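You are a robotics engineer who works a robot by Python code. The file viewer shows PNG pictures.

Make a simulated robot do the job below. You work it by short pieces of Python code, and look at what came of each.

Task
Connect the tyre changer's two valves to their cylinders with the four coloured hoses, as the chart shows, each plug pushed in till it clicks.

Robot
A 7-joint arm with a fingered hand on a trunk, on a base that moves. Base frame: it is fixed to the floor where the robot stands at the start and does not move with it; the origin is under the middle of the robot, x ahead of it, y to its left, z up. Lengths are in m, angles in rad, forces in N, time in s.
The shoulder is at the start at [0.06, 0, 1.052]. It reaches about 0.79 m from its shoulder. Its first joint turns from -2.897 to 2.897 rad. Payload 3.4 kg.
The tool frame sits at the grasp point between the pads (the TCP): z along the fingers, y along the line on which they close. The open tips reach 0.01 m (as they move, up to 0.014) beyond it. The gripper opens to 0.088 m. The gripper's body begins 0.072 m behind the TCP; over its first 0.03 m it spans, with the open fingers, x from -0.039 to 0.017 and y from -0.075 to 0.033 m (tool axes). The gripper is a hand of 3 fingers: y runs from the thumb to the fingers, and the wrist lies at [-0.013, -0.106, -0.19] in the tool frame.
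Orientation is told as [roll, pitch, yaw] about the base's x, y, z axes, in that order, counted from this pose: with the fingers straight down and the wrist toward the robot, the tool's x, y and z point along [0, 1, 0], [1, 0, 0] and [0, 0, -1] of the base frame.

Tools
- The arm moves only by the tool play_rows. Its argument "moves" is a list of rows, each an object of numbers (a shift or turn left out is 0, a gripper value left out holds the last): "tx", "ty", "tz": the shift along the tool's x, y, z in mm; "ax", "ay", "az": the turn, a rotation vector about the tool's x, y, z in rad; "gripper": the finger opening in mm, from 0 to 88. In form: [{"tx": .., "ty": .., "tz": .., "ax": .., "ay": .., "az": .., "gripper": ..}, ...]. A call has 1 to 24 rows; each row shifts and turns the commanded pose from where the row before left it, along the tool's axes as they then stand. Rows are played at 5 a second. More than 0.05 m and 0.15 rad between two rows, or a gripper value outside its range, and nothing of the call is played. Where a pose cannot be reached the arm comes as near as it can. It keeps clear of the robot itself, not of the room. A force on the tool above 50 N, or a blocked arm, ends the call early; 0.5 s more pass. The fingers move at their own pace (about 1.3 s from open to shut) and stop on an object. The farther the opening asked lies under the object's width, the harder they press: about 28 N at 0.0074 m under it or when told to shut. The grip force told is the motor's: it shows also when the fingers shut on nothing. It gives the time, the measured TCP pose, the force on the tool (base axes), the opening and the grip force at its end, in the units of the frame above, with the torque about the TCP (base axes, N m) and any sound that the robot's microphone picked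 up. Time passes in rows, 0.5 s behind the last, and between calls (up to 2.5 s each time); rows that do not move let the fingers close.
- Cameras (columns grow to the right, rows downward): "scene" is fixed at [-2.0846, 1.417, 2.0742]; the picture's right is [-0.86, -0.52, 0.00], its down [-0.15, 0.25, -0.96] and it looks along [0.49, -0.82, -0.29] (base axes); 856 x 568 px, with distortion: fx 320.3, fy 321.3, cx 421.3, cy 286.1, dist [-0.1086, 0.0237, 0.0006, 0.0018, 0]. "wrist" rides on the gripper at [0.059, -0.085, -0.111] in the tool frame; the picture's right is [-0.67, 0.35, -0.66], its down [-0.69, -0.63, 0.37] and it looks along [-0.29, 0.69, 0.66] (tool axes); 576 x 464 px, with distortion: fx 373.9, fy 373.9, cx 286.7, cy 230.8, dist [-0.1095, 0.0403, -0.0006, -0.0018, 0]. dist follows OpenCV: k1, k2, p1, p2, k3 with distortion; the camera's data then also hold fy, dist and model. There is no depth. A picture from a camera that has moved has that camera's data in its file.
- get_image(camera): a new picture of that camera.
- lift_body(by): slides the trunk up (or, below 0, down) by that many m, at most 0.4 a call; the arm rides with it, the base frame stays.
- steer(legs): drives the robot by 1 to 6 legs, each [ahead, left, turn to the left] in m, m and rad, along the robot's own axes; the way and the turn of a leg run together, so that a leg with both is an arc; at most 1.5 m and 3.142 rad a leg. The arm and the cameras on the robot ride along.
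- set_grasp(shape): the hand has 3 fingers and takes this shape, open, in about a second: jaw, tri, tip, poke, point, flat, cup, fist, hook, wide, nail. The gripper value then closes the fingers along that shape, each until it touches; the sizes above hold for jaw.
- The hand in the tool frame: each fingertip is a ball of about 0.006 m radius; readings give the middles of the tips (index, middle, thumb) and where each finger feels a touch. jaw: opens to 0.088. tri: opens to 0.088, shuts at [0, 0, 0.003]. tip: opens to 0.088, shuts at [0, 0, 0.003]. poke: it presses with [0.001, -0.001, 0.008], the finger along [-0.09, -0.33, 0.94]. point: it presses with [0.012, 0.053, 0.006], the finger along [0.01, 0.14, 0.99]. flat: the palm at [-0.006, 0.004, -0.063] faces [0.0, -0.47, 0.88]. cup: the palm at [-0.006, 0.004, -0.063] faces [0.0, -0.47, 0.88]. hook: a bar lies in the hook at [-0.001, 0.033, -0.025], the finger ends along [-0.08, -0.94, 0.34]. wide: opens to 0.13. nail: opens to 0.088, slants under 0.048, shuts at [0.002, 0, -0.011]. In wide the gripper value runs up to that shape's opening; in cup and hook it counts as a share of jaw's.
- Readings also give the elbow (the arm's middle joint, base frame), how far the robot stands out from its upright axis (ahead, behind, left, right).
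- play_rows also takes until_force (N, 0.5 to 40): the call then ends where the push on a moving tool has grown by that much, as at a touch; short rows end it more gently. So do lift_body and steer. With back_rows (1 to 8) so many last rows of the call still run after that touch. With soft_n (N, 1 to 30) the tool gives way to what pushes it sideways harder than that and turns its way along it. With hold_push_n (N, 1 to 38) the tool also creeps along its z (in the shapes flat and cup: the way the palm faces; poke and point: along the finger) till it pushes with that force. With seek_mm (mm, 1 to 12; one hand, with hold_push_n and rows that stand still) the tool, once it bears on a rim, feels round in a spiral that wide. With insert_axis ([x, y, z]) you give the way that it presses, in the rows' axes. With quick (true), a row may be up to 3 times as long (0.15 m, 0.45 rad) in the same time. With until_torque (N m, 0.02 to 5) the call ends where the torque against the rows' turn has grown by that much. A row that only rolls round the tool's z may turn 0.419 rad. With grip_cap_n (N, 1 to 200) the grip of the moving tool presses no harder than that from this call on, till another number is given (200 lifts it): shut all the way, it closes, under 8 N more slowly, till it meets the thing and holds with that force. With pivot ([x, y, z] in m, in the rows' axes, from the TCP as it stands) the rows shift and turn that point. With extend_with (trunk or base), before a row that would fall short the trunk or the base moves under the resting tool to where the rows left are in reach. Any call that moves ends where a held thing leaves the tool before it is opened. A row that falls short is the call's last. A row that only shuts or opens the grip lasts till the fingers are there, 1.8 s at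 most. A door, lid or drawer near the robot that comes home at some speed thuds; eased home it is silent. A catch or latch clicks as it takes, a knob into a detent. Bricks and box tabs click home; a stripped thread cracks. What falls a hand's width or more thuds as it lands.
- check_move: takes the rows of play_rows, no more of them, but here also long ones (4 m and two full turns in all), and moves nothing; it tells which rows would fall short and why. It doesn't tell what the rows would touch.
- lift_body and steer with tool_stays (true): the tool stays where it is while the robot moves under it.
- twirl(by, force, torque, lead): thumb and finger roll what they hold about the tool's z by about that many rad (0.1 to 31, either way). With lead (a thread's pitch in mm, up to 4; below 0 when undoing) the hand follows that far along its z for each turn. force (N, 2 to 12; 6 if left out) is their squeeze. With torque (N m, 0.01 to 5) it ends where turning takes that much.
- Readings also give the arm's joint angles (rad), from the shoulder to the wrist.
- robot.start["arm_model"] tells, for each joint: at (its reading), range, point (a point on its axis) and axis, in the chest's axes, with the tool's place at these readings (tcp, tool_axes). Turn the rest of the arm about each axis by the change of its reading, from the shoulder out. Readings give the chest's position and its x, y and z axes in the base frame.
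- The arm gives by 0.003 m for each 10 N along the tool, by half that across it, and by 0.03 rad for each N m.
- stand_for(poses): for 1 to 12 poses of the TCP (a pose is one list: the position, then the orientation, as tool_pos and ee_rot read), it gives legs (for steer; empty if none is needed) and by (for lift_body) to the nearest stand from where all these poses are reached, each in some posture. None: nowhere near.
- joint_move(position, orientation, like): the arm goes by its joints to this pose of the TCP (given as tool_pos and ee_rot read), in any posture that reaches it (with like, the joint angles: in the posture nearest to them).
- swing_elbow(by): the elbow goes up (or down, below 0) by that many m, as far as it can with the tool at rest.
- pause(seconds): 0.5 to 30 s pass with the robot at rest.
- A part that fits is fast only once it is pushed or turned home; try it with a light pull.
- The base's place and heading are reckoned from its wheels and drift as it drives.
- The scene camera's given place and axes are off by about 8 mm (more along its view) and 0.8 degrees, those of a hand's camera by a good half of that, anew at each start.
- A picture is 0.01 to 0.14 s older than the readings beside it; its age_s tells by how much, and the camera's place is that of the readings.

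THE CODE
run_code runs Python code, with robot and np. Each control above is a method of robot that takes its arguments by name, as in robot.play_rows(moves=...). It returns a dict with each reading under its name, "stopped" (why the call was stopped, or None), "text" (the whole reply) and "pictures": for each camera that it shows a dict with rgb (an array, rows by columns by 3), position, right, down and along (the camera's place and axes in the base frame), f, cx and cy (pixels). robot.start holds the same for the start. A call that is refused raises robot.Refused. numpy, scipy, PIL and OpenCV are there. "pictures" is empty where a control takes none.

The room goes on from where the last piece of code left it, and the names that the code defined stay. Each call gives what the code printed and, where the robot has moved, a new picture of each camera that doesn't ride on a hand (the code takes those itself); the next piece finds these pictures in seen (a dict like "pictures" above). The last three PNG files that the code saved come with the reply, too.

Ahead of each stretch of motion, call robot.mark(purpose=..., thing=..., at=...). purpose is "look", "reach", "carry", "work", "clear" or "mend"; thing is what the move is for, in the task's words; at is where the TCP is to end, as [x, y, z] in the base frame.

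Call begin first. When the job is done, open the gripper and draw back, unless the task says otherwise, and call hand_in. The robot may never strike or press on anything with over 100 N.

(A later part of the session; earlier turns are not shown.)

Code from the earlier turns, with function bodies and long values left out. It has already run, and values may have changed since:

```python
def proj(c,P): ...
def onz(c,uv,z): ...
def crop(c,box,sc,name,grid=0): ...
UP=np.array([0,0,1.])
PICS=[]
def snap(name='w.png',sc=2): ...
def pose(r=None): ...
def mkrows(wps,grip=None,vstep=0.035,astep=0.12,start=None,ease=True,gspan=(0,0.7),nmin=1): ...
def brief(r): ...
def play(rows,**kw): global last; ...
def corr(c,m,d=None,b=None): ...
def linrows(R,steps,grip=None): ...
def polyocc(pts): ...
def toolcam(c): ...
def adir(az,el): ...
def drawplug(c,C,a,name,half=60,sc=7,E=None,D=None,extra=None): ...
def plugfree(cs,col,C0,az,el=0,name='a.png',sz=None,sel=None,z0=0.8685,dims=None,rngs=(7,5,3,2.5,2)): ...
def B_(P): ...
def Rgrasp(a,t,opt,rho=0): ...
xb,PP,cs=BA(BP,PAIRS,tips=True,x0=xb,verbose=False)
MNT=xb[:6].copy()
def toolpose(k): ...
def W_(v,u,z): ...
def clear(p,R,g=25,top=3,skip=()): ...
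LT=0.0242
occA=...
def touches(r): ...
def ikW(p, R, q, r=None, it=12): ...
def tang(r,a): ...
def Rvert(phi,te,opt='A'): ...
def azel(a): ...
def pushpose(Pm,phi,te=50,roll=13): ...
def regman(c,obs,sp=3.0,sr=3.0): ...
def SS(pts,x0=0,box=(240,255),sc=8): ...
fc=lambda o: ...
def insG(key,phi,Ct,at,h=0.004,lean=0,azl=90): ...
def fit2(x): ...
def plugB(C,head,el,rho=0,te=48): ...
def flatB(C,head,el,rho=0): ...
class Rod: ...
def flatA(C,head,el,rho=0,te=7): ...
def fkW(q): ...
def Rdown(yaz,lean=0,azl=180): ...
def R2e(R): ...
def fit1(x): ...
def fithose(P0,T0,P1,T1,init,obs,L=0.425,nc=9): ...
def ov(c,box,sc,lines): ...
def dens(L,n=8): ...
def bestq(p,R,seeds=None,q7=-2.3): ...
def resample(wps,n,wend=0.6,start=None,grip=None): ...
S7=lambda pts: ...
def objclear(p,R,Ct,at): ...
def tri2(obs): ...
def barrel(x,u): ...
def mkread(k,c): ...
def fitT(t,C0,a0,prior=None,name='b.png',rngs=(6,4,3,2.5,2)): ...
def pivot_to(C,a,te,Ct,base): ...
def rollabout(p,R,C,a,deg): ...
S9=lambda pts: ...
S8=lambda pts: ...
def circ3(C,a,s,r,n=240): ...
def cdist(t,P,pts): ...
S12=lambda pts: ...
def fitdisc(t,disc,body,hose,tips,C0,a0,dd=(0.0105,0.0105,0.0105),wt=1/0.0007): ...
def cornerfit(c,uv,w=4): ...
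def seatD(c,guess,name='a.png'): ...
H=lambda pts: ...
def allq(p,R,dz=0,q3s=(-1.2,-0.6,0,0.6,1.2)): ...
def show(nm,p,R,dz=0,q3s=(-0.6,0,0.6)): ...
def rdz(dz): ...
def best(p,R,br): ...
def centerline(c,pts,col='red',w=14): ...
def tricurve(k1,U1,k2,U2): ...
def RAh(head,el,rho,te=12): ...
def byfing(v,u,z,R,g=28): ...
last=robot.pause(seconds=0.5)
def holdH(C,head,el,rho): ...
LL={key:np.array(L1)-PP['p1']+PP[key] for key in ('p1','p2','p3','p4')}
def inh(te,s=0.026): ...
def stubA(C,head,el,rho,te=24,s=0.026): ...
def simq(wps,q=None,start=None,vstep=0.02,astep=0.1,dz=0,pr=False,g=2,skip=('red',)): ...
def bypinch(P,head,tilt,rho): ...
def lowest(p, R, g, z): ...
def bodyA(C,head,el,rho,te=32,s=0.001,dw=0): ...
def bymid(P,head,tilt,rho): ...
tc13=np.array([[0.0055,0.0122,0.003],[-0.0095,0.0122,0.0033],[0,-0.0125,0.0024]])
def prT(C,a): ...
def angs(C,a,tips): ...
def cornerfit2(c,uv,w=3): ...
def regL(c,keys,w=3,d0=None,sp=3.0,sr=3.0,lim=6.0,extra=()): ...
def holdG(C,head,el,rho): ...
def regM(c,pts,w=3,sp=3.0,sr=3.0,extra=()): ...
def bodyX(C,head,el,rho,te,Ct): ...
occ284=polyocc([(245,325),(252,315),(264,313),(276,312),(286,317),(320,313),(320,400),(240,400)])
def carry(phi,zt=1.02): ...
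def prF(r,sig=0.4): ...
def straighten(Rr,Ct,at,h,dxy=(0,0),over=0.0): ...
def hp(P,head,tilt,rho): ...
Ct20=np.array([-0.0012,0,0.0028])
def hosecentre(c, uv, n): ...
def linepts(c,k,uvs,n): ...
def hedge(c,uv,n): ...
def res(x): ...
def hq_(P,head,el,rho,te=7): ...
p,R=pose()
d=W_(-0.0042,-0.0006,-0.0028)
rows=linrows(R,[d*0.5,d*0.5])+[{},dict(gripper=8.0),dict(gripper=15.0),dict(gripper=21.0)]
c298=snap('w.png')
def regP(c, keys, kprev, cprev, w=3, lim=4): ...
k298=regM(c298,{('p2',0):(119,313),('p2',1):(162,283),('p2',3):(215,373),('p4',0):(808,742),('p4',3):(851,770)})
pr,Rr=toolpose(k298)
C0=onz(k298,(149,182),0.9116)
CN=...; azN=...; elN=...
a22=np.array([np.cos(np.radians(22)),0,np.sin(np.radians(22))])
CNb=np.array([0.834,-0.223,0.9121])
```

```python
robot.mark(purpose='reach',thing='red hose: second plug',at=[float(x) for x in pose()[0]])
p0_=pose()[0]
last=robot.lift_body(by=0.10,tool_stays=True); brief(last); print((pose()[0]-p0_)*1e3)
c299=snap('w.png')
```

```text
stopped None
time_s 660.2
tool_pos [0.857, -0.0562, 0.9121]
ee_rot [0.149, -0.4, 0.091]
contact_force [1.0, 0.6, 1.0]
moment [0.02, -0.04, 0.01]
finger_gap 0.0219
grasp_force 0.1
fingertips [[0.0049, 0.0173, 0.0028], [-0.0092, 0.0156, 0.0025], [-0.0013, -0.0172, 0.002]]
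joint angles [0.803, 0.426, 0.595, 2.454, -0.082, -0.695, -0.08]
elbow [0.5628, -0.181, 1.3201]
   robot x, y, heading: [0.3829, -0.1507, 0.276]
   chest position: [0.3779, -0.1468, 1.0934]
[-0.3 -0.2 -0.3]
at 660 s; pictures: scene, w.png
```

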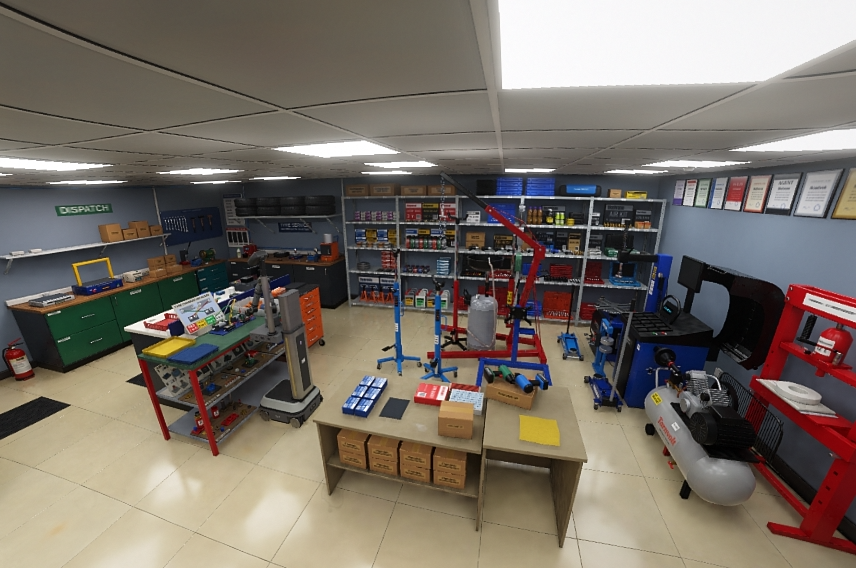

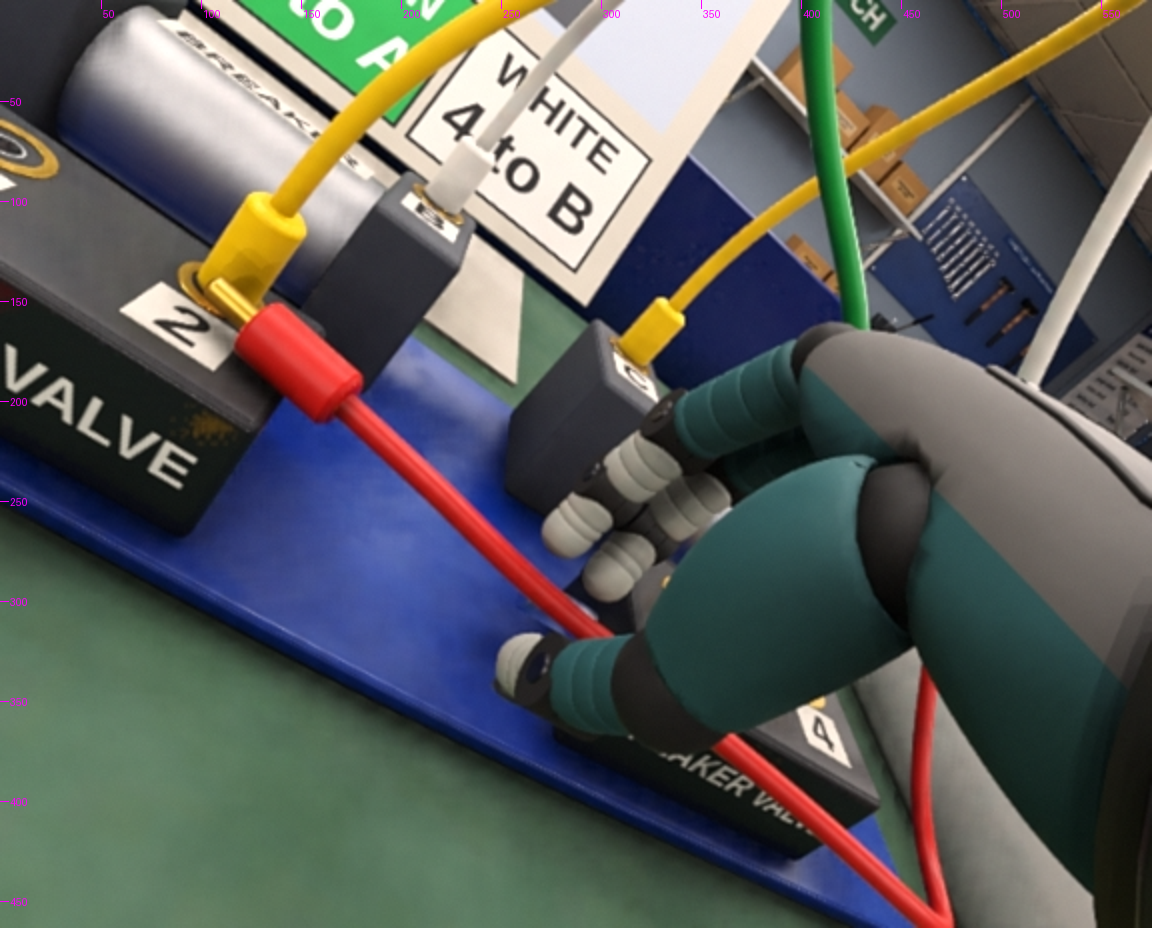

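```python
k299=regM(c299,{('p2',0):(119,311),('p2',1):(162,281),('p2',3):(215,371),('p4',0):(808,740),('p4',3):(851,768)})
toRead=mkread(k299,c299); pr,Rr=toolpose(k299)
aN=adir(70+16,-1); CN=W_(*CNb)
wm=bodyX(B_(CN-0.03*aN)+[-0.0005,0,0.003],76,0,14,16,Ct20); w6=bodyX(CNb+[0,0,0.003],73,0,7,22,Ct20)
simq([wm,w6],start=(pr,Rr),vstep=0.012,astep=0.07,pr=True,g=23)
rows=mkrows([toRead(*wm),toRead(*w6)],vstep=0.012,astep=0.07,grip=25,gspan=(0,1))
robot.mark(purpose='reach',thing='red hose: second plug',at=[float(x) for x in mkrows.path[-1][0]])
play(rows,until_force=4)
c300=snap('w.png'); t=toolcam(c300); t['occ']=occ284; p,R=pose(); upT=R.T@UP
C3,a3=fitT(t,Ct20+w6[1].T@(-0.003*UP),a22,name='b.png'); angs(C3,a3,tc13); print(azel(R@a3))
```

```text
d [-1.2 -1.1  0.3  1.6  0.5 -1.3] res [ 0.8  0.2 -0.5 -0.4 -0.2 -0.1  0.1  0.1 -0.2  0.3] tool-read [ 0.5 -0.6  1.9]
[ 0.8101 -0.2867  0.9147] [ 0.8   0.42  0.6   2.45 -0.07 -0.67 -0.07] 0.0 [(21.4, 'sp34', 'middle'), (21.5, 'green', 'indexP')]
[ 0.8126 -0.2791  0.916 ] [ 0.79  0.41  0.62  2.43 -0.05 -0.62 -0.05] 0.0 [(18.0, 'green', 'palm'), (22.3, 'sp34', 'middle')]
[ 0.8157 -0.2701  0.9173] [ 0.79  0.4   0.64  2.41 -0.02 -0.57 -0.02] 0.0 [(12.7, 'green', 'palm'), (25.7, 'sp34', 'middle')]
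[ 0.8188 -0.2611  0.9181] [ 0.78  0.4   0.65  2.39  0.   -0.51 -0.  ] 0.0 [(8.1, 'green', 'palm'), (31.0, 'sp34', 'middle')]
[ 0.822  -0.2521  0.9185] [ 0.76  0.4   0.66  2.36  0.03 -0.46  0.01] 0.0 [(4.5, 'green', 'palm'), (23.1, 'V12', 'thumb')]
[ 0.8254 -0.2432  0.9185] [ 0.75  0.41  0.67  2.34  0.06 -0.41  0.03] 0.0 [(2.6, 'green', 'palm'), (14.2, 'V12', 'thumb')]
[ 0.8289 -0.2343  0.9185] [ 0.74  0.42  0.68  2.31  0.09 -0.37  0.05] 0.0 [(2.1, 'green', 'palm'), (6.6, 'V12', 'thumb')]
[ 0.832  -0.2268  0.9183] [ 0.72  0.43  0.68  2.28  0.11 -0.33  0.06] 0.0 [(3.1, 'green', 'palm'), (3.6, 'V12', 'thumb')]
[ 0.8337 -0.2228  0.9181] [ 0.72  0.44  0.68  2.27  0.13 -0.31  0.07] 0.0 [(3.2, 'V12', 'thumb'), (3.5, 'green', 'palm')]
 n 9 min|q6| 0.31 maxdq 0.06 err 0.0 [ 0.72  0.44  0.68  2.27  0.13 -0.31  0.07]
stopped None
time_s 663.6
tool_pos [0.8619, 0.0162, 0.9165]
ee_rot [0.379, -0.117, -0.018]
contact_force [0.5, 0.7, -0.1]
moment [0.03, -0.03, 0.0]
finger_gap 0.0262
grasp_force 0.1
fingertips [[0.0049, 0.0193, 0.0034], [-0.0092, 0.0178, 0.0029], [0.0002, -0.019, 0.0016]]
joint angles [0.696, 0.438, 0.667, 2.264, 0.136, -0.3, 0.065]
elbow [0.5704, -0.1675, 1.3165]
   joints allow a turn about the tool's z of: [0.175, -3.84]
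   robot x, y, heading: [0.3829, -0.1507, 0.276]
   chest position: [0.378, -0.1466, 1.0932]
C [-0.3 -1.8  3.7] a [ 0.931 -0.005  0.365] te 21.4 err 0.218
index s 5.1 y 14.0 w 2.7 h 4.4
middle s -8.7 y 13.9 w -3.0 h -1.4
thumb s -0.1 y -10.7 w 1.3 h 0.0
(73, 0)
at 664 s; pictures: scene, w.png, b.png
```

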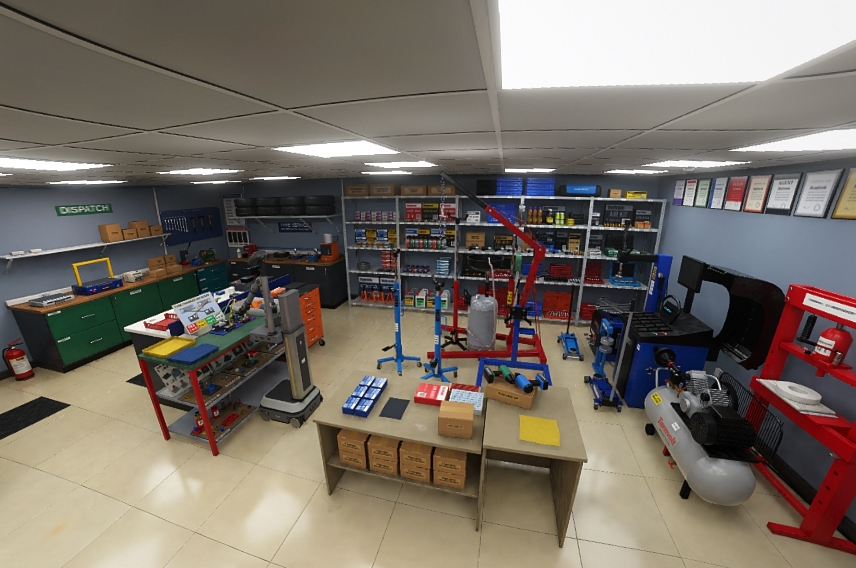

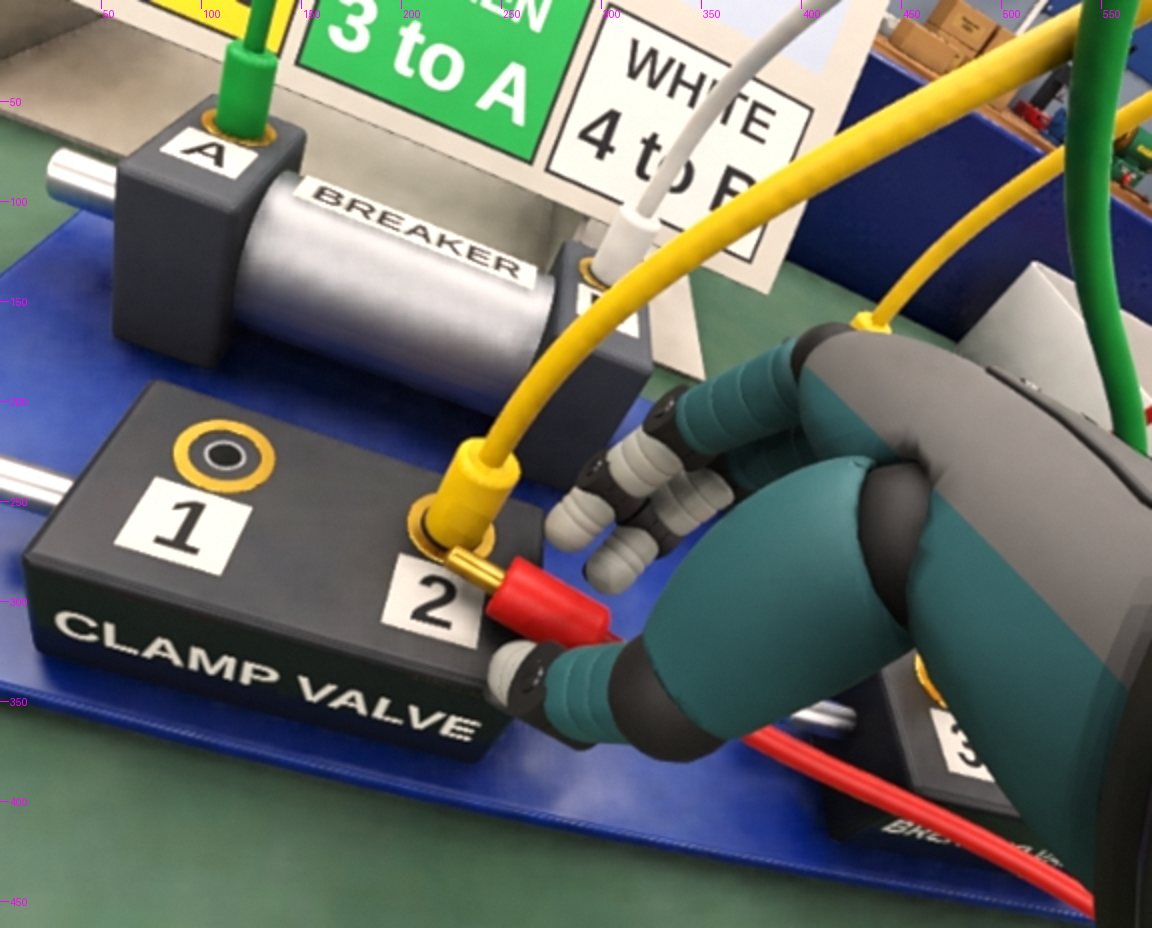

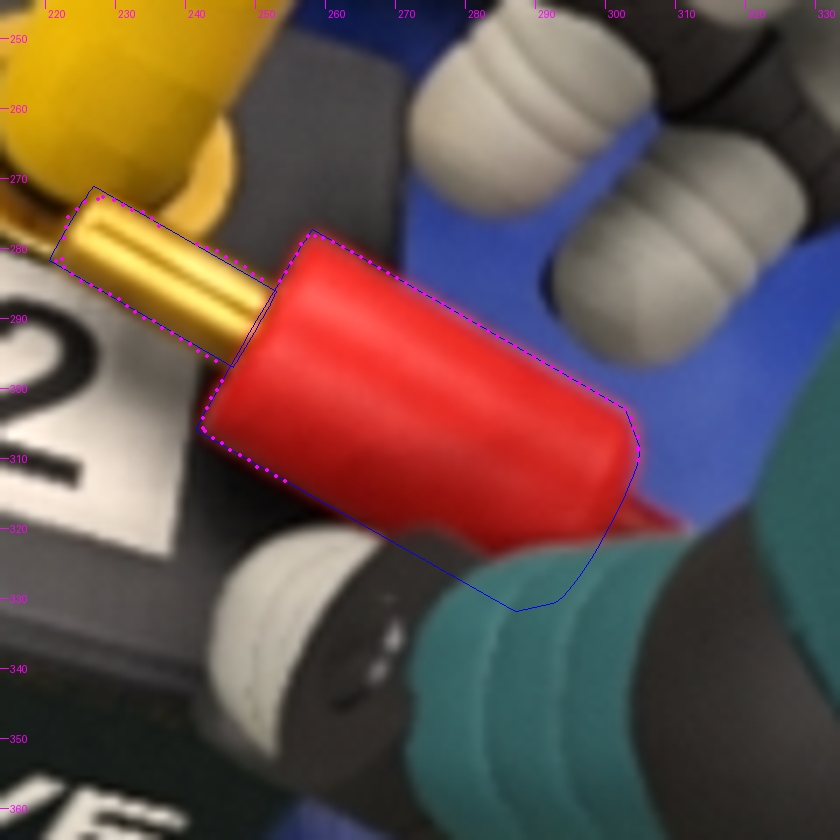

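```python
k300=regM(c300,{('p1',0):(114,543),('p1',1):(155,477),('p1',2):(253,506),('p1',3):(220,575),('p2',0):(381,622),('p2',1):(399,553),('p2',3):(477,649)})
k300['occ']=occ284; pr,Rr=toolpose(k300)
print('size fit in the world',B_(pr+Rr@C3))
Cx,azx,elx=plugfree(k300,'red',pr+Rr@C3,89,0,sz=0.0002,z0=0.9115,name=None); print(B_(Cx),azx-16,elx,(Rr.T@(Cx-pr)*1e3).round(1))
k299['occ']=None; k299.pop('occ')
Cy,azy,ely=plugfree([k299,k300],'red',pr+Rr@C3,89,0,name=None); print(B_(Cy),azy-16,ely,(Rr.T@(Cy-pr)*1e3).round(1))
print([B_(pr+Rr@np.array(f)) for f in last['fingertips']],[B_(pr+Rr@f) for f in tc13])
```

```text
d [ 0.5 -0.  -0.2  1.1 -0.3 -0.4] res [ 0.4  0.1 -0.3 -0.6  0.2 -0.5  0.7  0.4  0.   0.5 -1.1 -0.8  0.1  0.7] tool-read [ 2.  -1.6  0.2]
size fit in the world [ 0.834  -0.2222  0.913 ]
plug [0.8643 0.0161 0.9115] az 90.9 el 1.8 err 0.246 []
[ 0.8353 -0.2228  0.9115] 74.90672655058059 1.7606745672820268 [-1.1 -0.6  5.1]
plug [0.8638 0.016  0.912 ] az 87.4 el -1.8 err 0.3 []
[ 0.8347 -0.2228  0.912 ] 71.38402305711811 -1.8324084166317312 [-1.  -1.   4.5]
[array([ 0.8552, -0.2237,  0.9177]), array([ 0.8504, -0.2361,  0.9128]), array([ 0.8173, -0.2173,  0.913 ])] [array([ 0.8485, -0.2212,  0.9175]), array([ 0.8451, -0.2346,  0.9117]), array([ 0.8236, -0.2192,  0.913 ])]
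at 664 s; pictures: none, as the robot has not moved
```

```python
p,R=pose()
robot.mark(purpose='reach',thing='red hose: second plug',at=[float(x) for x in p-0.0013*UP])
rows=linrows(R,[np.array([0,0,-0.0014])-0.0004*R[:,1]])+[dict(gripper=19.0),{},dict(gripper=0.0),{}]
play(rows,grip_cap_n=20)
c301=snap(None); t=toolcam(c301); t['occ']=occA; p,R=pose(); upT=R.T@UP
C4,a4=fitT(t,np.array([-0.0005,-0.0003,0.003]),a22,prior=prF(last),name='b.png'); angs(C4,a4,last['fingertips']); print(azel(R@a4),tang(last,a4))
```

```text
stopped None
time_s 666.2
tool_pos [0.8608, 0.0164, 0.9161]
ee_rot [0.379, -0.117, -0.016]
contact_force [-2.1, 0.7, 0.6]
moment [0.01, 0.02, -0.01]
finger_gap 0.008
grasp_force 20.1
fingertips [[0.0051, 0.0046, 0.0039], [-0.0088, 0.0053, 0.0031], [0.0002, -0.0161, 0.0031]]
joint angles [0.698, 0.438, 0.668, 2.271, 0.133, -0.305, 0.066]
elbow [0.5704, -0.1675, 1.3165]
   mean force: [-0.7, -0.29, 0.55]
   touch: [[0.0033, 0.0007, 0.0043], [-0.0082, 0.0008, 0.0021], [0.0, -0.0129, 0.0036]]
   joints allow a turn about the tool's z of: [0.175, -3.84]
   robot x, y, heading: [0.3829, -0.1507, 0.276]
   chest position: [0.3776, -0.1467, 1.0932]
C [ 0.7 -5.4  4.3] a [ 0.958 -0.008  0.287] te 16.7 err 0.291
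index s 4.0 y 10.0 w 1.7 h 3.2
middle s -9.5 y 10.6 w -1.5 h -1.1
thumb s -0.7 y -10.7 w 1.1 h -0.3
(74, 5) [-13, 14, -10]
at 666 s; pictures: scene, b.png
```

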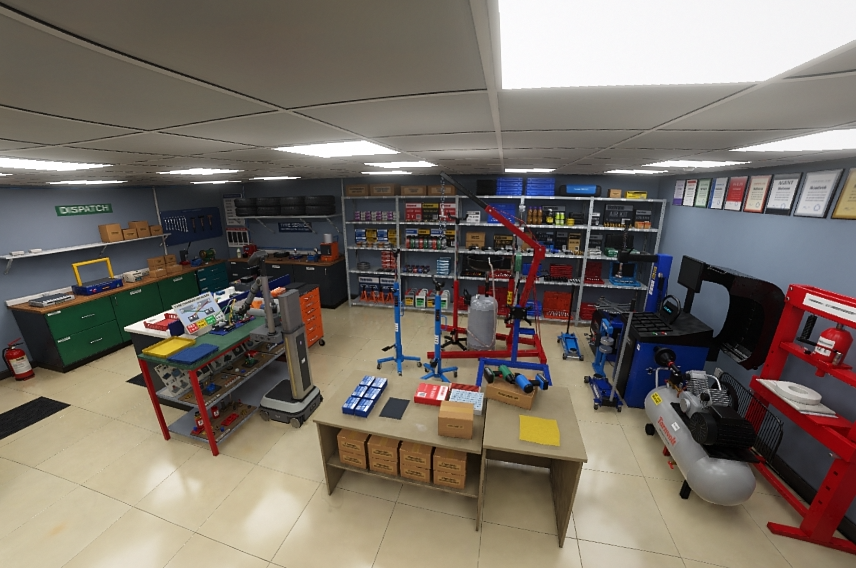

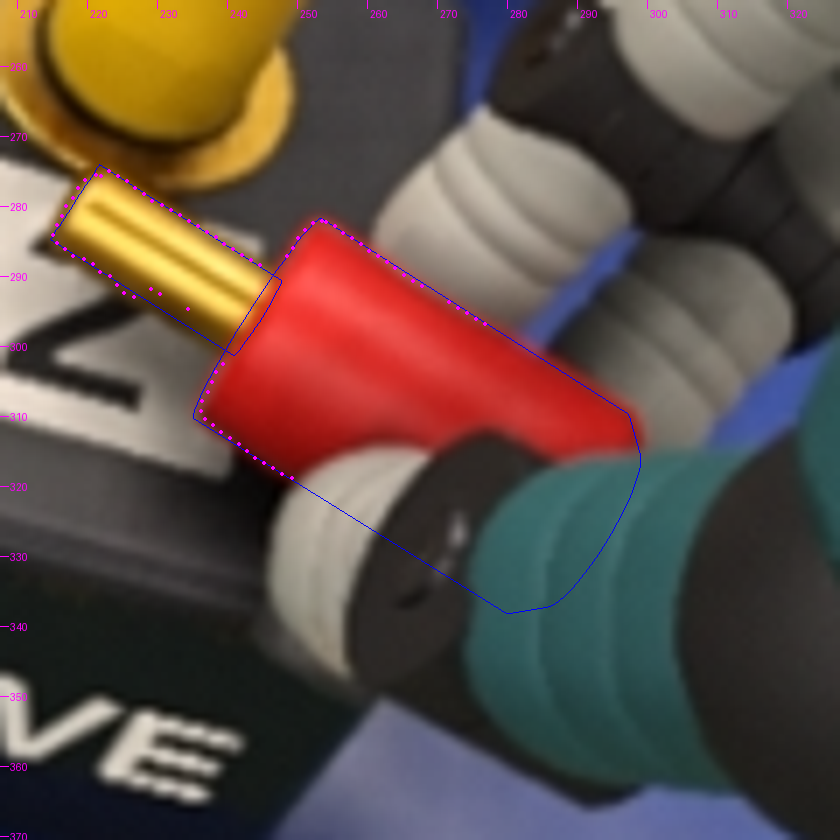

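```python
p,R=pose()
robot.mark(purpose='carry',thing='red hose: second plug to valve port 1',at=[float(x) for x in PP['p1']+[0,0,0.035]])
play(linrows(R,[W_(-0.001,0,0.002),W_(-0.002,0,0.004),W_(-0.003,0.001,0.004)]))
c302=snap(None); t=toolcam(c302); t['occ']=occA; p,R=pose(); upT=R.T@UP
ft=np.array(last['fingertips']); C0=C4.copy(); C0[1]=(ft[2,1]+ft[:2,1].mean())/2
C4,a4=fitT(t,C0,a4,prior=prF(last),name='b.png'); angs(C4,a4,last['fingertips']); print(azel(R@a4),tang(last,a4))
```

```text
stopped None
time_s 667.4
tool_pos [0.8573, 0.0158, 0.9246]
ee_rot [0.379, -0.119, -0.018]
contact_force [-0.6, -1.6, -0.6]
moment [0.02, -0.03, 0.03]
finger_gap 0.0016
grasp_force 14.5
fingertips [[0.004, 0.0037, 0.0032], [-0.0111, 0.0029, 0.0044], [0.0001, -0.0112, 0.0023]]
joint angles [0.73, 0.389, 0.702, 2.293, 0.126, -0.284, 0.093]
elbow [0.5577, -0.1631, 1.3247]
   touch: [[0.0015, -0.001, 0.0054], [-0.009, 0.0021, 0.0052], [-0.0015, -0.0089, 0.0038]]
   joints allow a turn about the tool's z of: [0.175, -3.84]
   robot x, y, heading: [0.383, -0.1507, 0.276]
   chest position: [0.3779, -0.1467, 1.0932]
C [-0.6 -3.1  8.4] a [0.802 0.246 0.544] te 34.1 err 0.331
index s 2.5 y 6.3 w 6.9 h 7.3
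middle s -9.1 y 8.5 w -2.6 h 0.6
thumb s -4.8 y -7.2 w 5.5 h 4.9
(57, -10) [-34, 33, -43]
at 667 s; pictures: scene, b.png
```

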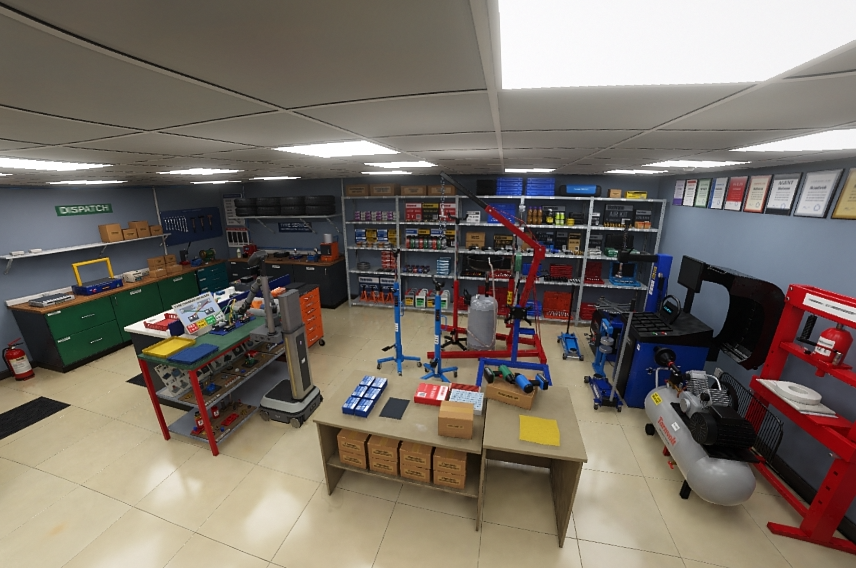

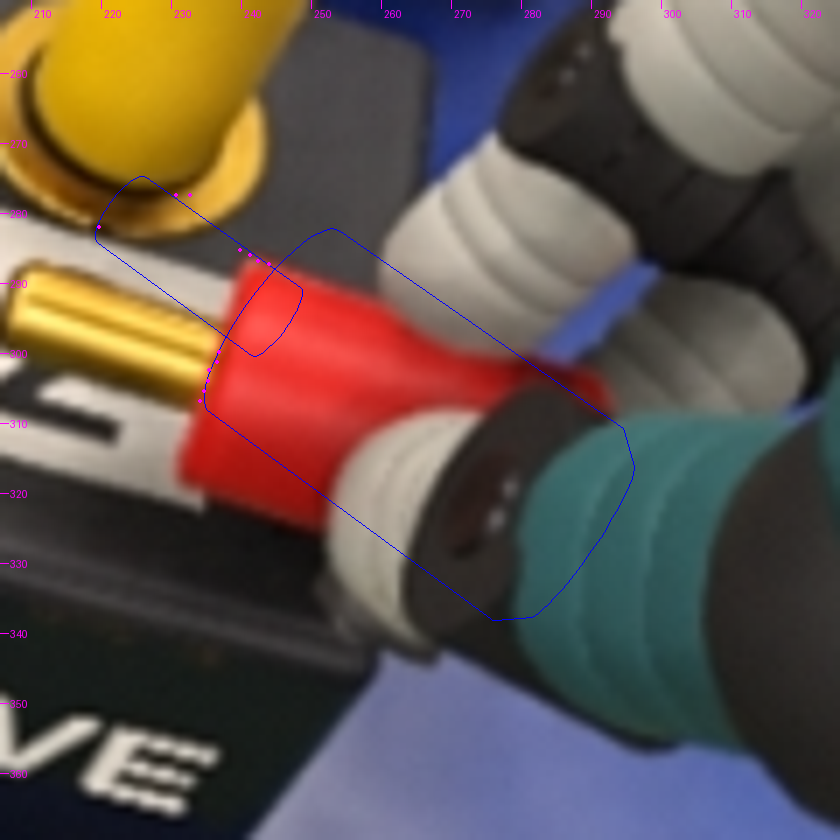

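```python
g=robot.get_image(camera='wrist'); c303=g['pictures']['wrist']; c303['r']=last; crop(c303,(0,0,576,464),2,'w.png',50); print(g['text'][:600])
```

```text
taken
at 668 s; pictures: w.png
```

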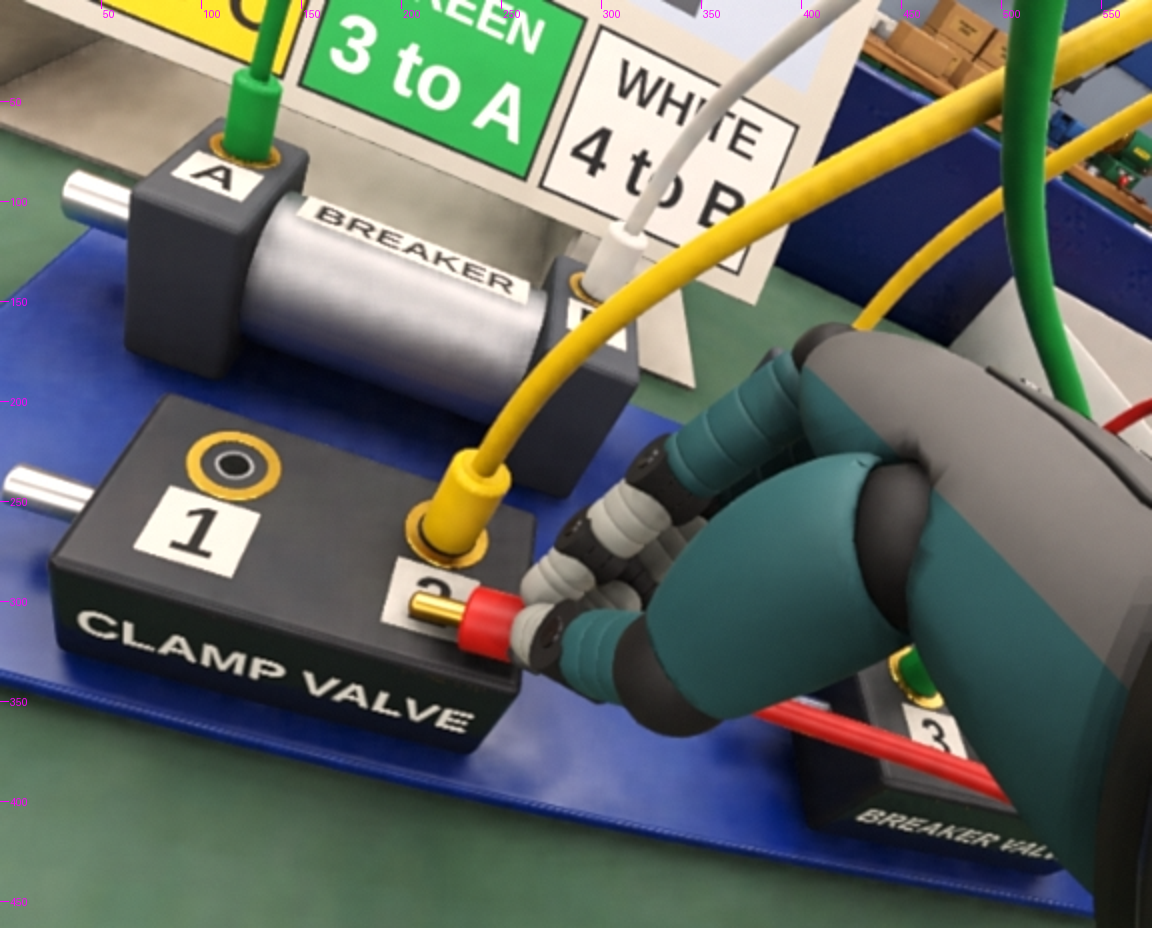

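```python
seenT=set()
for c in PICS:
    r=c.get('r')
    if r is None or r['time_s'] in seenT or r.get('grasp_force',0)<3: continue
    seenT.add(r['time_s'])
    try: T=touches(r)
    except Exception: continue
    F=np.array(r['fingertips'])*1e3
    if sum(t is not None for t in T)<2: continue
    s=' '.join('(%4.1f %5.1f %3.1f|%s)'%(f[0],f[1],f[2],'  -    - ' if t is None else '%4.0f %4.0f'%tuple(np.degrees(np.arctan2((np.array(t)*1e3-f)[[0,2]],abs(t[1]*1e3-f[1]))))) for f,t in zip(F,T))
    print('%5.1f F%4.1f'%(r['time_s'],r['grasp_force']),s)
```

```text
.0| -18   21) (-8.2   7.6 4.5|  18  -36) (-0.5 -11.1 2.2|  -4   19)
245.4 F22.0 ( 1.8   4.5 3.2| -74   81) (-8.1   8.8 4.4|   0  -15) ( 1.2  -6.3 1.6| -84   86)
251.0 F 4.1 ( 5.0   8.0 4.0|   0   -5) (-9.7  10.6 3.4|  10  -15) ( 0.2 -12.0 1.3|   2   32)
253.8 F 3.5 ( 5.4  10.4 3.4| -22   18) (-9.2  11.5 4.0|  16  -17) ( 0.3 -11.1 2.8| -17   23)
254.4 F11.6 ( 5.3   8.7 4.2| -21   10) (-9.1   9.7 4.3| -11  -21) ( 0.3 -11.1 2.8| -27   22)
256.2 F13.2 ( 6.5   4.5 1.6| -63   72) (-9.1   9.7 4.3|  -8   16) ( 2.6  -5.1 2.0| -61   73)
261.5 F 4.7 ( 5.6   7.5 4.1|  -8   -3) (-9.1   7.6 3.3|  27  -33) ( 0.9 -11.4 3.3|   0   -7)
262.3 F 5.2 ( 4.6   7.2 3.9|   4    7) (-9.0   8.6 3.7|  20  -33) ( 0.8  -9.6 3.2| -13    6)
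262.9 F10.9 ( 4.6   7.2 3.9| -18    7) (-9.7   8.8 4.3|  18  -38) (-0.7  -9.8 2.5|  20   24)
266.4 F11.0 ( 3.6   6.6 4.2|  15  -30) (-9.7   8.8 4.3|  20  -36) (-0.7  -9.8 2.5|  -3   28)
270.3 F10.2 ( 4.5   6.7 4.2| -30   -8) (-9.2   7.7 2.8|  37  -30) (-3.5  -7.8 3.3|  45  -45)
272.7 F10.1 ( 5.1   7.4 4.0| -56   17) (-9.1   7.3 3.0|  37  -27) (-3.5  -7.8 3.3|  83  -68)
275.4 F14.7 ( 7.2   7.9 5.8| -60  -69) (-9.2   4.1 1.6|  70  -70) (-4.1  -5.1 0.8|  45   40)
277.5 F15.1 ( 4.7   8.5 5.3| -16  -51) (-9.2   3.2 1.3|  86  -81) (-2.5  -5.3 2.8|  11  -19)
279.1 F21.6 ( 4.7   5.3 3.7|  33  -45) (-9.3   4.6 2.1|  -    - ) (-2.9  -0.4 -0.1|  45  -75)
286.8 F20.0 ( 5.8   6.1 3.0| -81   87) (-10.3   9.6 2.8|  15  -13) ( 0.6  -8.4 1.8| -27   21)
287.8 F20.2 ( 5.3   4.8 2.8| -76   88) (-9.1   9.2 3.3|  12  -27) ( 4.6  -6.2 0.8| -65   78)
294.4 F 5.3 ( 5.7   2.2 2.9|  51   85) (-9.7   2.0 4.2|  -    - ) (-1.1  -5.7 3.8|  78   81)
310.2 F 3.9 ( 5.3   9.3 4.0|  -3   -5) (-8.9  10.0 2.3| -25   42) (-0.5 -13.4 3.2|   4   -3)
310.9 F11.8 ( 3.8   8.2 3.5|   6   -6) (-10.1  10.5 3.6|  -3   -1) (-0.5 -12.0 3.1|   9   -7)
315.5 F11.4 ( 4.4   7.0 3.5|  45  -11) (-9.7   4.8 0.8|  -    - ) (-1.6  -6.9 1.1| -11   37)
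325.5 F 4.1 ( 5.7  10.1 3.7|  -6  -10) (-9.8  10.1 2.9| -12   24) (-0.7 -12.5 2.2|  20    8)
329.9 F11.8 ( 4.1  10.1 3.4|  19    6) (-9.2   7.8 2.6|   0    9) ( 2.4 -12.0 1.6| -19   -2)
340.6 F 3.7 ( 4.7  11.3 3.4|  -5    8) (-9.3   9.4 4.0| -53   71) ( 0.0 -13.2 1.5|  -3   -3)
344.0 F 8.2 ( 5.1  10.3 2.4| -13   10) (-8.7   6.8 4.3|  31  -39) (-0.5 -11.0 1.5|   7    5)
347.5 F 8.1 ( 5.0   9.5 3.8|   2   19) (-8.9   5.8 4.3|  60  -72) ( 1.3 -11.0 2.2|  -9    5)
357.7 F 3.8 ( 4.6  10.4 3.3|  11   13) (-9.1  10.6 2.6|  13  -11) ( 1.4 -13.1 2.0|  -3   -4)
359.8 F 4.2 ( 5.2  10.6 2.7|   3   19) (-9.9   9.6 3.5| -18   29) ( 0.1 -11.9 2.1|  -8   -4)
361.2 F20.2 ( 8.1   9.4 2.5| -14   11) (-8.5   8.9 4.4|  20  -69) (-2.7  -8.9 2.6|  35   -8)
362.7 F13.7 ( 6.5  11.0 3.6|  -9    9) (-10.6   8.1 2.8|  38  -16) ( 1.3  -9.4 2.2|   3    7)
365.7 F16.6 ( 5.3  10.5 3.2| -25   36) (-8.1   7.4 2.6|  18  -39) ( 1.3  -9.4 2.2| -12  -18)
367.8 F15.6 ( 5.3  10.5 3.2|  -6   15) (-9.9   6.1 2.0|  81  -75) ( 0.0  -9.2 1.9|  -9   -3)
379.1 F10.4 ( 5.2  11.0 2.3| -16   14) (-8.6  11.2 2.2|   9  -22) (-0.8  -9.2 2.3|  10    4)
380.5 F14.0 ( 5.2  11.0 2.3| -28    3) (-9.0   9.9 2.7|  27  -59) (-1.3  -9.3 2.2|  23   -3)
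384.5 F16.7 ( 4.2  12.7 2.9| -10   -3) (-8.7   9.4 1.4|  51  -43) ( 1.2  -8.7 1.9|   2    3)
387.1 F14.8 ( 5.9  10.6 3.1|  14   -3) (-8.8   7.5 2.2|  65  -74) ( 0.7  -7.9 2.0|  30  -10)
389.1 F 8.5 ( 5.1  10.2 3.0|   8   54) (-8.8   7.5 2.2|  -    - ) (-0.6  -9.1 2.4|  20  -20)
395.0 F 4.7 ( 4.9   6.2 5.0|  40   47) (-10.3   1.5 2.6|  -    - ) (-0.5  -7.0 3.2|  89   89)
396.7 F 4.3 ( 5.7   6.9 4.5|   5   41) (-10.3   1.5 2.6|  -    - ) (-0.7  -6.1 2.6|  89   88)
398.0 F 4.3 ( 5.7   6.9 4.5|  -7   23) (-10.3   1.5 2.6|  -    - ) (-0.2  -5.3 2.4|  82   83)
403.4 F 4.6 ( 6.6   6.6 3.9|  33   38) (-8.6   1.2 2.6|  -    - ) ( 1.0  -6.8 3.2|  88   88)
412.8 F 4.2 ( 4.4  11.7 3.0|   3   18) (-10.3  10.5 3.4|  -3   51) ( 0.7 -10.9 3.3| -13   -5)
415.7 F 9.8 ( 3.5  11.1 2.6|  19   -5) (-8.8   9.0 3.0|  15  -34) (-0.1 -10.4 2.0|   7  -13)
417.4 F10.3 ( 3.5  11.1 2.6|  11    5) (-8.8   9.0 3.0|  29  -29) (-0.1 -10.4 2.0|   9  -19)
427.4 F 4.3 ( 5.5  10.7 2.6| -18   21) (-8.9  10.3 3.7|   4   -4) (-0.2 -11.4 2.2|   5    8)
428.2 F 9.7 ( 4.9   9.2 3.4|  -4    8) (-9.1  10.1 2.9| -11    2) (-0.2 -11.4 2.2|   1    5)
431.1 F 3.9 ( 4.7  10.4 2.7|  -7   20) (-9.3  10.2 4.0|   7  -16) (-0.2 -11.4 2.2|   5    4)
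432.3 F11.7 ( 5.9   8.9 3.5| -10    6) (-8.6   9.8 3.9|  -4  -27) (-0.2 -11.4 2.2|   0   15)
435.3 F 8.0 ( 5.6  10.7 3.6|  -5   16) (-10.3  10.6 3.0|  52  -41) (-0.1  -8.9 0.9|  20   -3)
436.3 F15.2 ( 5.6  10.7 3.6|  14  -10) (-9.0   9.5 3.4|  43  -57) (-0.1  -8.9 0.9|  10   -2)
440.0 F 6.4 ( 4.8   8.3 3.4|  63  -76) (-8.4   7.9 2.6|  -    - ) ( 0.0  -6.4 0.6|  47   17)
469.4 F10.9 ( 5.0  10.3 3.7| -16  -17) (-9.0  10.9 3.1|  -1   -6) ( 0.2 -11.1 2.5|  -7   -8)
472.6 F13.2 ( 4.2   8.1 3.4|  44   25) (-9.0  10.9 3.1|   0   -2) (-1.2 -11.6 2.2|   4   12)
473.5 F13.9 ( 4.2   8.1 3.4|  -7   13) (-9.0  10.9 3.1| -16   -1) (-1.2 -11.6 2.2|   4    3)
477.7 F15.1 ( 4.2   8.1 3.4|  -5   15) (-9.8  10.8 2.0|  20    9) (-0.4  -9.9 1.6| -13    6)
488.3 F22.2 ( 3.5  10.1 3.1|  -2   -3) (-10.1  10.1 2.7|  38   26) ( 0.3  -9.1 1.8|  -6    3)
492.1 F14.6 ( 4.2  -3.0 0.3|  -    - ) (-11.5  15.6 6.6|  29  -17) (-3.7  -1.0 -0.4|  37   43)
495.1 F15.5 ( 4.2  -3.0 0.3|  -    - ) (-11.5  15.6 6.6|  31   -8) (-3.7  -1.0 -0.4|  46    7)
496.4 F15.7 ( 4.2  -3.0 0.3|  -    - ) (-11.5  15.6 6.6|  24  -15) (-3.7  -1.0 -0.4|  42   30)
498.4 F21.7 ( 4.6  -2.7 -0.1|  -    - ) (-12.3  15.4 6.6|  44   -8) (-2.7   1.3 0.1|  48  -14)
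499.8 F21.5 ( 4.4  -5.3 -0.8| -15  -21) (-6.4  18.3 6.7|  18    2) (-5.3  -0.2 0.2|  40   -2)
501.1 F21.9 ( 3.5  -6.5 -1.5|  -7  -20) (-6.4  18.3 6.7|  25   -7) (-5.2   0.5 -1.2|  40    2)
502.2 F21.6 ( 3.5  -6.5 -1.5|  -    - ) (-6.4  18.3 6.7|  23  -23) (-4.4   0.4 -0.1|  39  -31)
519.4 F 9.9 ( 6.1   7.2 3.2|   3   -9) (-9.9   9.3 2.0|   6   -7) (-0.2 -13.5 2.3|  15   -1)
525.9 F 9.9 ( 3.6   7.7 3.0|   0   -2) (-9.7   9.2 3.1|  15   27) (-0.2 -13.5 2.3|  -3    4)
537.8 F19.7 ( 3.8  10.9 2.7|  22   11) (-9.6   8.9 3.0|  35   42) ( 0.6  -9.6 2.1|   8    8)
552.9 F 3.7 ( 4.8  10.2 2.6| -14  -14) (-9.1   9.7 3.5|   4   -3) ( 0.0 -12.2 3.4| -14  -14)
564.2 F22.1 ( 4.4   8.0 3.3| -47  -25) (-9.8   8.2 2.8|  34   44) ( 0.0  -9.7 1.5|   2   28)
568.5 F22.3 ( 5.0   7.0 3.2| -41  -29) (-7.6  10.0 3.1|  25   40) (-0.9 -10.4 2.3|   5  -11)
570.1 F22.3 ( 5.6   7.1 3.6| -36  -50) (-7.7   9.2 3.3|  18   44) (-0.1 -10.4 2.6|  -2  -11)
571.9 F22.1 ( 5.6   7.1 3.6| -32  -73) (-10.3   8.9 2.3|  51   55) ( 2.4 -10.1 1.3| -22   14)
573.3 F22.0 ( 5.7   5.6 3.2| -61  -57) (-10.6   9.5 1.7|  37   63) ( 0.9 -10.3 2.3|  -8   -4)
574.8 F21.4 ( 5.7   5.6 3.2| -50  -78) (-10.6   9.5 1.7|  49   57) ( 0.9 -10.3 2.3|  -8   -6)
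576.4 F22.0 ( 4.9   5.9 3.4| -58  -49) (-8.0   9.8 2.9|  -5    7) (-1.0 -11.1 1.7|  -3   -3)
577.3 F21.7 ( 4.9  -1.8 0.7| -43  -37) (-8.9  11.4 3.8|   2    0) (-4.6  -8.7 1.7|  14  -17)
614.4 F14.4 ( 5.1   8.5 2.0| -24   34) (-9.0  12.4 2.1|   6    6) ( 0.5  -8.2 0.8| -15   30)
616.8 F 4.2 ( 4.8  13.0 3.2|   3   11) (-9.7  13.9 2.9|   2    3) ( 1.8  -7.9 0.9| -11    6)
620.9 F 4.7 ( 4.8   9.2 4.5|   1    6) (-9.7   9.8 4.1|  -1    1) (-0.9 -10.8 1.8|  13   38)
624.0 F 4.3 ( 4.8   9.2 4.5| -13   15) (-9.7   9.8 4.1|  13   11) (-0.7 -11.4 1.7|  16   22)
625.1 F 3.5 ( 4.5   3.4 2.7| -23   29) (-8.9   8.0 3.9| -19   38) (-0.6  -6.7 2.2|  22   61)
630.8 F21.8 ( 7.4   9.5 3.9| -16   10) (-7.8  10.9 3.7|  -3  -20) (-0.7 -10.0 1.6| -10   -4)
635.5 F22.3 ( 5.8   9.4 4.3| -10  -10) (-8.7   8.4 2.5|  27  -35) ( 2.5 -10.8 1.9|   2    0)
637.3 F21.8 ( 4.4  10.0 4.0|   3    0) (-8.0   8.1 2.3|  16  -25) ( 2.5 -10.8 1.9|  -7   -4)
638.7 F22.0 ( 5.4   8.9 4.4| -18   -3) (-8.4   9.2 3.4|  27  -22) (-0.6 -10.1 1.9|   2   12)
666.2 F20.1 ( 5.1   4.6 3.9| -25    6) (-8.8   5.3 3.1|   8  -13) ( 0.2 -16.1 3.1|  -4    9)
667.4 F14.5 ( 4.0   3.7 3.2| -28   25) (-11.1   2.9 4.4|  69   45) ( 0.1 -11.2 2.3| -35   33)
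at 668 s; pictures: none, as the robot has not moved
```

```python
import inspect
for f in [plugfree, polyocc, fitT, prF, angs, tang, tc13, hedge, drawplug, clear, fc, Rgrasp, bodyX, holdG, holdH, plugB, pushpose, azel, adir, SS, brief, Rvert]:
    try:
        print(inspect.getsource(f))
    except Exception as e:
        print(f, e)
crop(c303,(0,0,576,464),2,'w.png',50)
print(last['text'])
```

```text
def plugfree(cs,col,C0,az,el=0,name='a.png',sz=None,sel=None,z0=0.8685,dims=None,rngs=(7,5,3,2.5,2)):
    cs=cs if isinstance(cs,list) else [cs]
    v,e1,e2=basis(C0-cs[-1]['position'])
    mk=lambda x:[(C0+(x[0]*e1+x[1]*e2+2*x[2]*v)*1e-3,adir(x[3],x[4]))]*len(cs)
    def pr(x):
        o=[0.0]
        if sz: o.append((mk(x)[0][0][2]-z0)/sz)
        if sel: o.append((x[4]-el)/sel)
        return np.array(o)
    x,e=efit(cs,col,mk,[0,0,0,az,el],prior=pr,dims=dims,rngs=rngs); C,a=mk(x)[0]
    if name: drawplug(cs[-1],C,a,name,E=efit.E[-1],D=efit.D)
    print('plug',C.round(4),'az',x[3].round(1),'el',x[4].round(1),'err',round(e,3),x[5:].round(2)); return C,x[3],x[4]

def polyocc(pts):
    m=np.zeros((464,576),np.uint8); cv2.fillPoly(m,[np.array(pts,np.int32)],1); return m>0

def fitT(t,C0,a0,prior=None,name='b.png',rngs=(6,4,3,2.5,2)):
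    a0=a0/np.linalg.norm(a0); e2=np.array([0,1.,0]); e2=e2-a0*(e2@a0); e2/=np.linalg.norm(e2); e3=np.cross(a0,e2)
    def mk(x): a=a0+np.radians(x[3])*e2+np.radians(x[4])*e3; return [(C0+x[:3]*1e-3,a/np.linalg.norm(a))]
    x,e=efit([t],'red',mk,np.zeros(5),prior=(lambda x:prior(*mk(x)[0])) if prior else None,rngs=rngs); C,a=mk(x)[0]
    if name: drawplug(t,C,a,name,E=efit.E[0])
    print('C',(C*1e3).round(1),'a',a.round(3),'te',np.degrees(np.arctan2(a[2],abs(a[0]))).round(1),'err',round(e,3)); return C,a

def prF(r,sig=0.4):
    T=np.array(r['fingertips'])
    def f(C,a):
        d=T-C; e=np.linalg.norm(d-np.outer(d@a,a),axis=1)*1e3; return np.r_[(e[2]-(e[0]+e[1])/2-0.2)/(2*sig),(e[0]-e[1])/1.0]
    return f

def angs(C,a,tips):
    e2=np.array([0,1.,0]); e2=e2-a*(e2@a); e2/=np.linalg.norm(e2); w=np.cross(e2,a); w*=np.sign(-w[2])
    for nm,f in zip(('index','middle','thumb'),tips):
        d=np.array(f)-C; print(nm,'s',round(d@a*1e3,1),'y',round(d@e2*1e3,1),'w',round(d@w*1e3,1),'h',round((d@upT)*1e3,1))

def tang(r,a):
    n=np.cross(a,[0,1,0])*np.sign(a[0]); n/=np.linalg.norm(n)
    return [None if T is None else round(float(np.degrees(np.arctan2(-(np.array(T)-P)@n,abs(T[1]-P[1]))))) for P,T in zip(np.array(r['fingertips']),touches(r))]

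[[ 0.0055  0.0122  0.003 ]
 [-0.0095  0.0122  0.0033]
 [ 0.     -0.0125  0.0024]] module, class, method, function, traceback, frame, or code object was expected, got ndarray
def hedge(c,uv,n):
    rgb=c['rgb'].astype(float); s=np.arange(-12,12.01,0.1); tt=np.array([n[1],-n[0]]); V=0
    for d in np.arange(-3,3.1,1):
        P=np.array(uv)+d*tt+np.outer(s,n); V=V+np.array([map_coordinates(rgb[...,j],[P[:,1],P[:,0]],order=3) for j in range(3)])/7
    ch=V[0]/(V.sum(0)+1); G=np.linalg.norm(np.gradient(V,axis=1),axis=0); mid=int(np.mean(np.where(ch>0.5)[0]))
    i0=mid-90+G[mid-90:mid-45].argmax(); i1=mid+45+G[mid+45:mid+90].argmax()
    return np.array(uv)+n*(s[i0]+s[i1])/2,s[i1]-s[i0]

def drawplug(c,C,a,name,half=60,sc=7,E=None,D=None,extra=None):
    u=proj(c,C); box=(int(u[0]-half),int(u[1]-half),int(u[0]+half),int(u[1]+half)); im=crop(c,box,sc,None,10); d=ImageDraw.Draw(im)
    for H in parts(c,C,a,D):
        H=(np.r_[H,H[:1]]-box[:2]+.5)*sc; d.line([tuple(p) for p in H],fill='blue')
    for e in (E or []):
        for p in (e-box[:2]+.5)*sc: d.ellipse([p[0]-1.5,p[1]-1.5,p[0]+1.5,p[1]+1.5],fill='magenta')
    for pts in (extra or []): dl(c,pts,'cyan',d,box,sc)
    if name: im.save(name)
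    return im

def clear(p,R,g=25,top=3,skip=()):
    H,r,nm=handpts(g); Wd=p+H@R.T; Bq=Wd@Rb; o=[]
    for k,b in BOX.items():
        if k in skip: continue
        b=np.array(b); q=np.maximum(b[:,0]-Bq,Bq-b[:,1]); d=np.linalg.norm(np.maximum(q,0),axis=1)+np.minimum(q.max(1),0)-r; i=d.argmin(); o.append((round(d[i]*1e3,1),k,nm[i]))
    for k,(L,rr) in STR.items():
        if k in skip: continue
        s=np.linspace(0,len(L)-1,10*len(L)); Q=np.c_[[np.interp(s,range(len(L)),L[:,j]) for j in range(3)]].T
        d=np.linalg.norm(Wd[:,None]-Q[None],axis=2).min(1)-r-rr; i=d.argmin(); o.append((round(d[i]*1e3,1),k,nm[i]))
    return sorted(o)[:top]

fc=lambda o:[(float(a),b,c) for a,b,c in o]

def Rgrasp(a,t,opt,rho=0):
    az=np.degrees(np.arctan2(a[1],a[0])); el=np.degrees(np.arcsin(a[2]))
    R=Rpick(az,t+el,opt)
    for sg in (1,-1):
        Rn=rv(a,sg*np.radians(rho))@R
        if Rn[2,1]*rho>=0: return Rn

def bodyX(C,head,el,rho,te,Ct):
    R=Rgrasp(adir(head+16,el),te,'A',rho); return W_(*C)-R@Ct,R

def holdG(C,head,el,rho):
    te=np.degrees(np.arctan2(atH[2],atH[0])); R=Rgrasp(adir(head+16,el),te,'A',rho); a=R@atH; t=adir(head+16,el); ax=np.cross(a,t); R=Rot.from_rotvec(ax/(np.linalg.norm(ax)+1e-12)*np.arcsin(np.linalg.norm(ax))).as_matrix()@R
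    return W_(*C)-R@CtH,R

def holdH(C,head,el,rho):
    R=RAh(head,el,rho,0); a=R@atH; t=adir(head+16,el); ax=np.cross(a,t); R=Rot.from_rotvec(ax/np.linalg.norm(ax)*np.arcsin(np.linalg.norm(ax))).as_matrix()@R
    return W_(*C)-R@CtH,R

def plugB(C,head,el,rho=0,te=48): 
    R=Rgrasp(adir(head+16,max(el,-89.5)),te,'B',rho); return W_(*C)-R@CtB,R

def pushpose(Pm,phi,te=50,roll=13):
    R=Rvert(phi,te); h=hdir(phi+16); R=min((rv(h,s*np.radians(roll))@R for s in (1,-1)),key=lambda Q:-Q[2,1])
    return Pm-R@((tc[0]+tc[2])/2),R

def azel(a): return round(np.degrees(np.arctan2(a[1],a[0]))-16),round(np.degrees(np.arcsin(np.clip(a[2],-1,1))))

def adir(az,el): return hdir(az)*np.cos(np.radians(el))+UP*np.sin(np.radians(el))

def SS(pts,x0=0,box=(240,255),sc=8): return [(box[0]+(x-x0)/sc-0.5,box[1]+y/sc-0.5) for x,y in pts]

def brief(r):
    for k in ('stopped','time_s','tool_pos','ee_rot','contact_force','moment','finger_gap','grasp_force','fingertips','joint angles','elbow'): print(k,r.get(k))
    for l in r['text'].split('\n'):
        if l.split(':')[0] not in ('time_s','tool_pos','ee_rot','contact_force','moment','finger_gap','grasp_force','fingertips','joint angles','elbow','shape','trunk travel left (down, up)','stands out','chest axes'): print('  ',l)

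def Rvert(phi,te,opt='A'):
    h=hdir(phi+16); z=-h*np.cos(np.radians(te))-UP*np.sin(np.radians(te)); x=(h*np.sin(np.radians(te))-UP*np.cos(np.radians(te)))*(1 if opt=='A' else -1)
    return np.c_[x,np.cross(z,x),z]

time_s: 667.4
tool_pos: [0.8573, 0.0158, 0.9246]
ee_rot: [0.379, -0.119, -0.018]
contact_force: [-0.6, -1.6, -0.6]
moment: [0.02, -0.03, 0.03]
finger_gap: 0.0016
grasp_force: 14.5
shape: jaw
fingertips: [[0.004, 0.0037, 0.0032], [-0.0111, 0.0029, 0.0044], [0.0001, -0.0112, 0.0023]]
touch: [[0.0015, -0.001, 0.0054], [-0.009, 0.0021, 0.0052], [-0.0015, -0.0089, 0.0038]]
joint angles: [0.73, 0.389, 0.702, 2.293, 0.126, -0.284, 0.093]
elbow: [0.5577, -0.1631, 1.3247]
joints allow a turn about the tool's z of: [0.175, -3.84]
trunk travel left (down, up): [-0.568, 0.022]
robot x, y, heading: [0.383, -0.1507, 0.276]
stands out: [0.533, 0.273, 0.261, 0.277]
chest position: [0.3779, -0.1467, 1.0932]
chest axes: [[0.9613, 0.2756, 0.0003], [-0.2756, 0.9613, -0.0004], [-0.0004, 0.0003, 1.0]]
at 668 s; pictures: w.png
```

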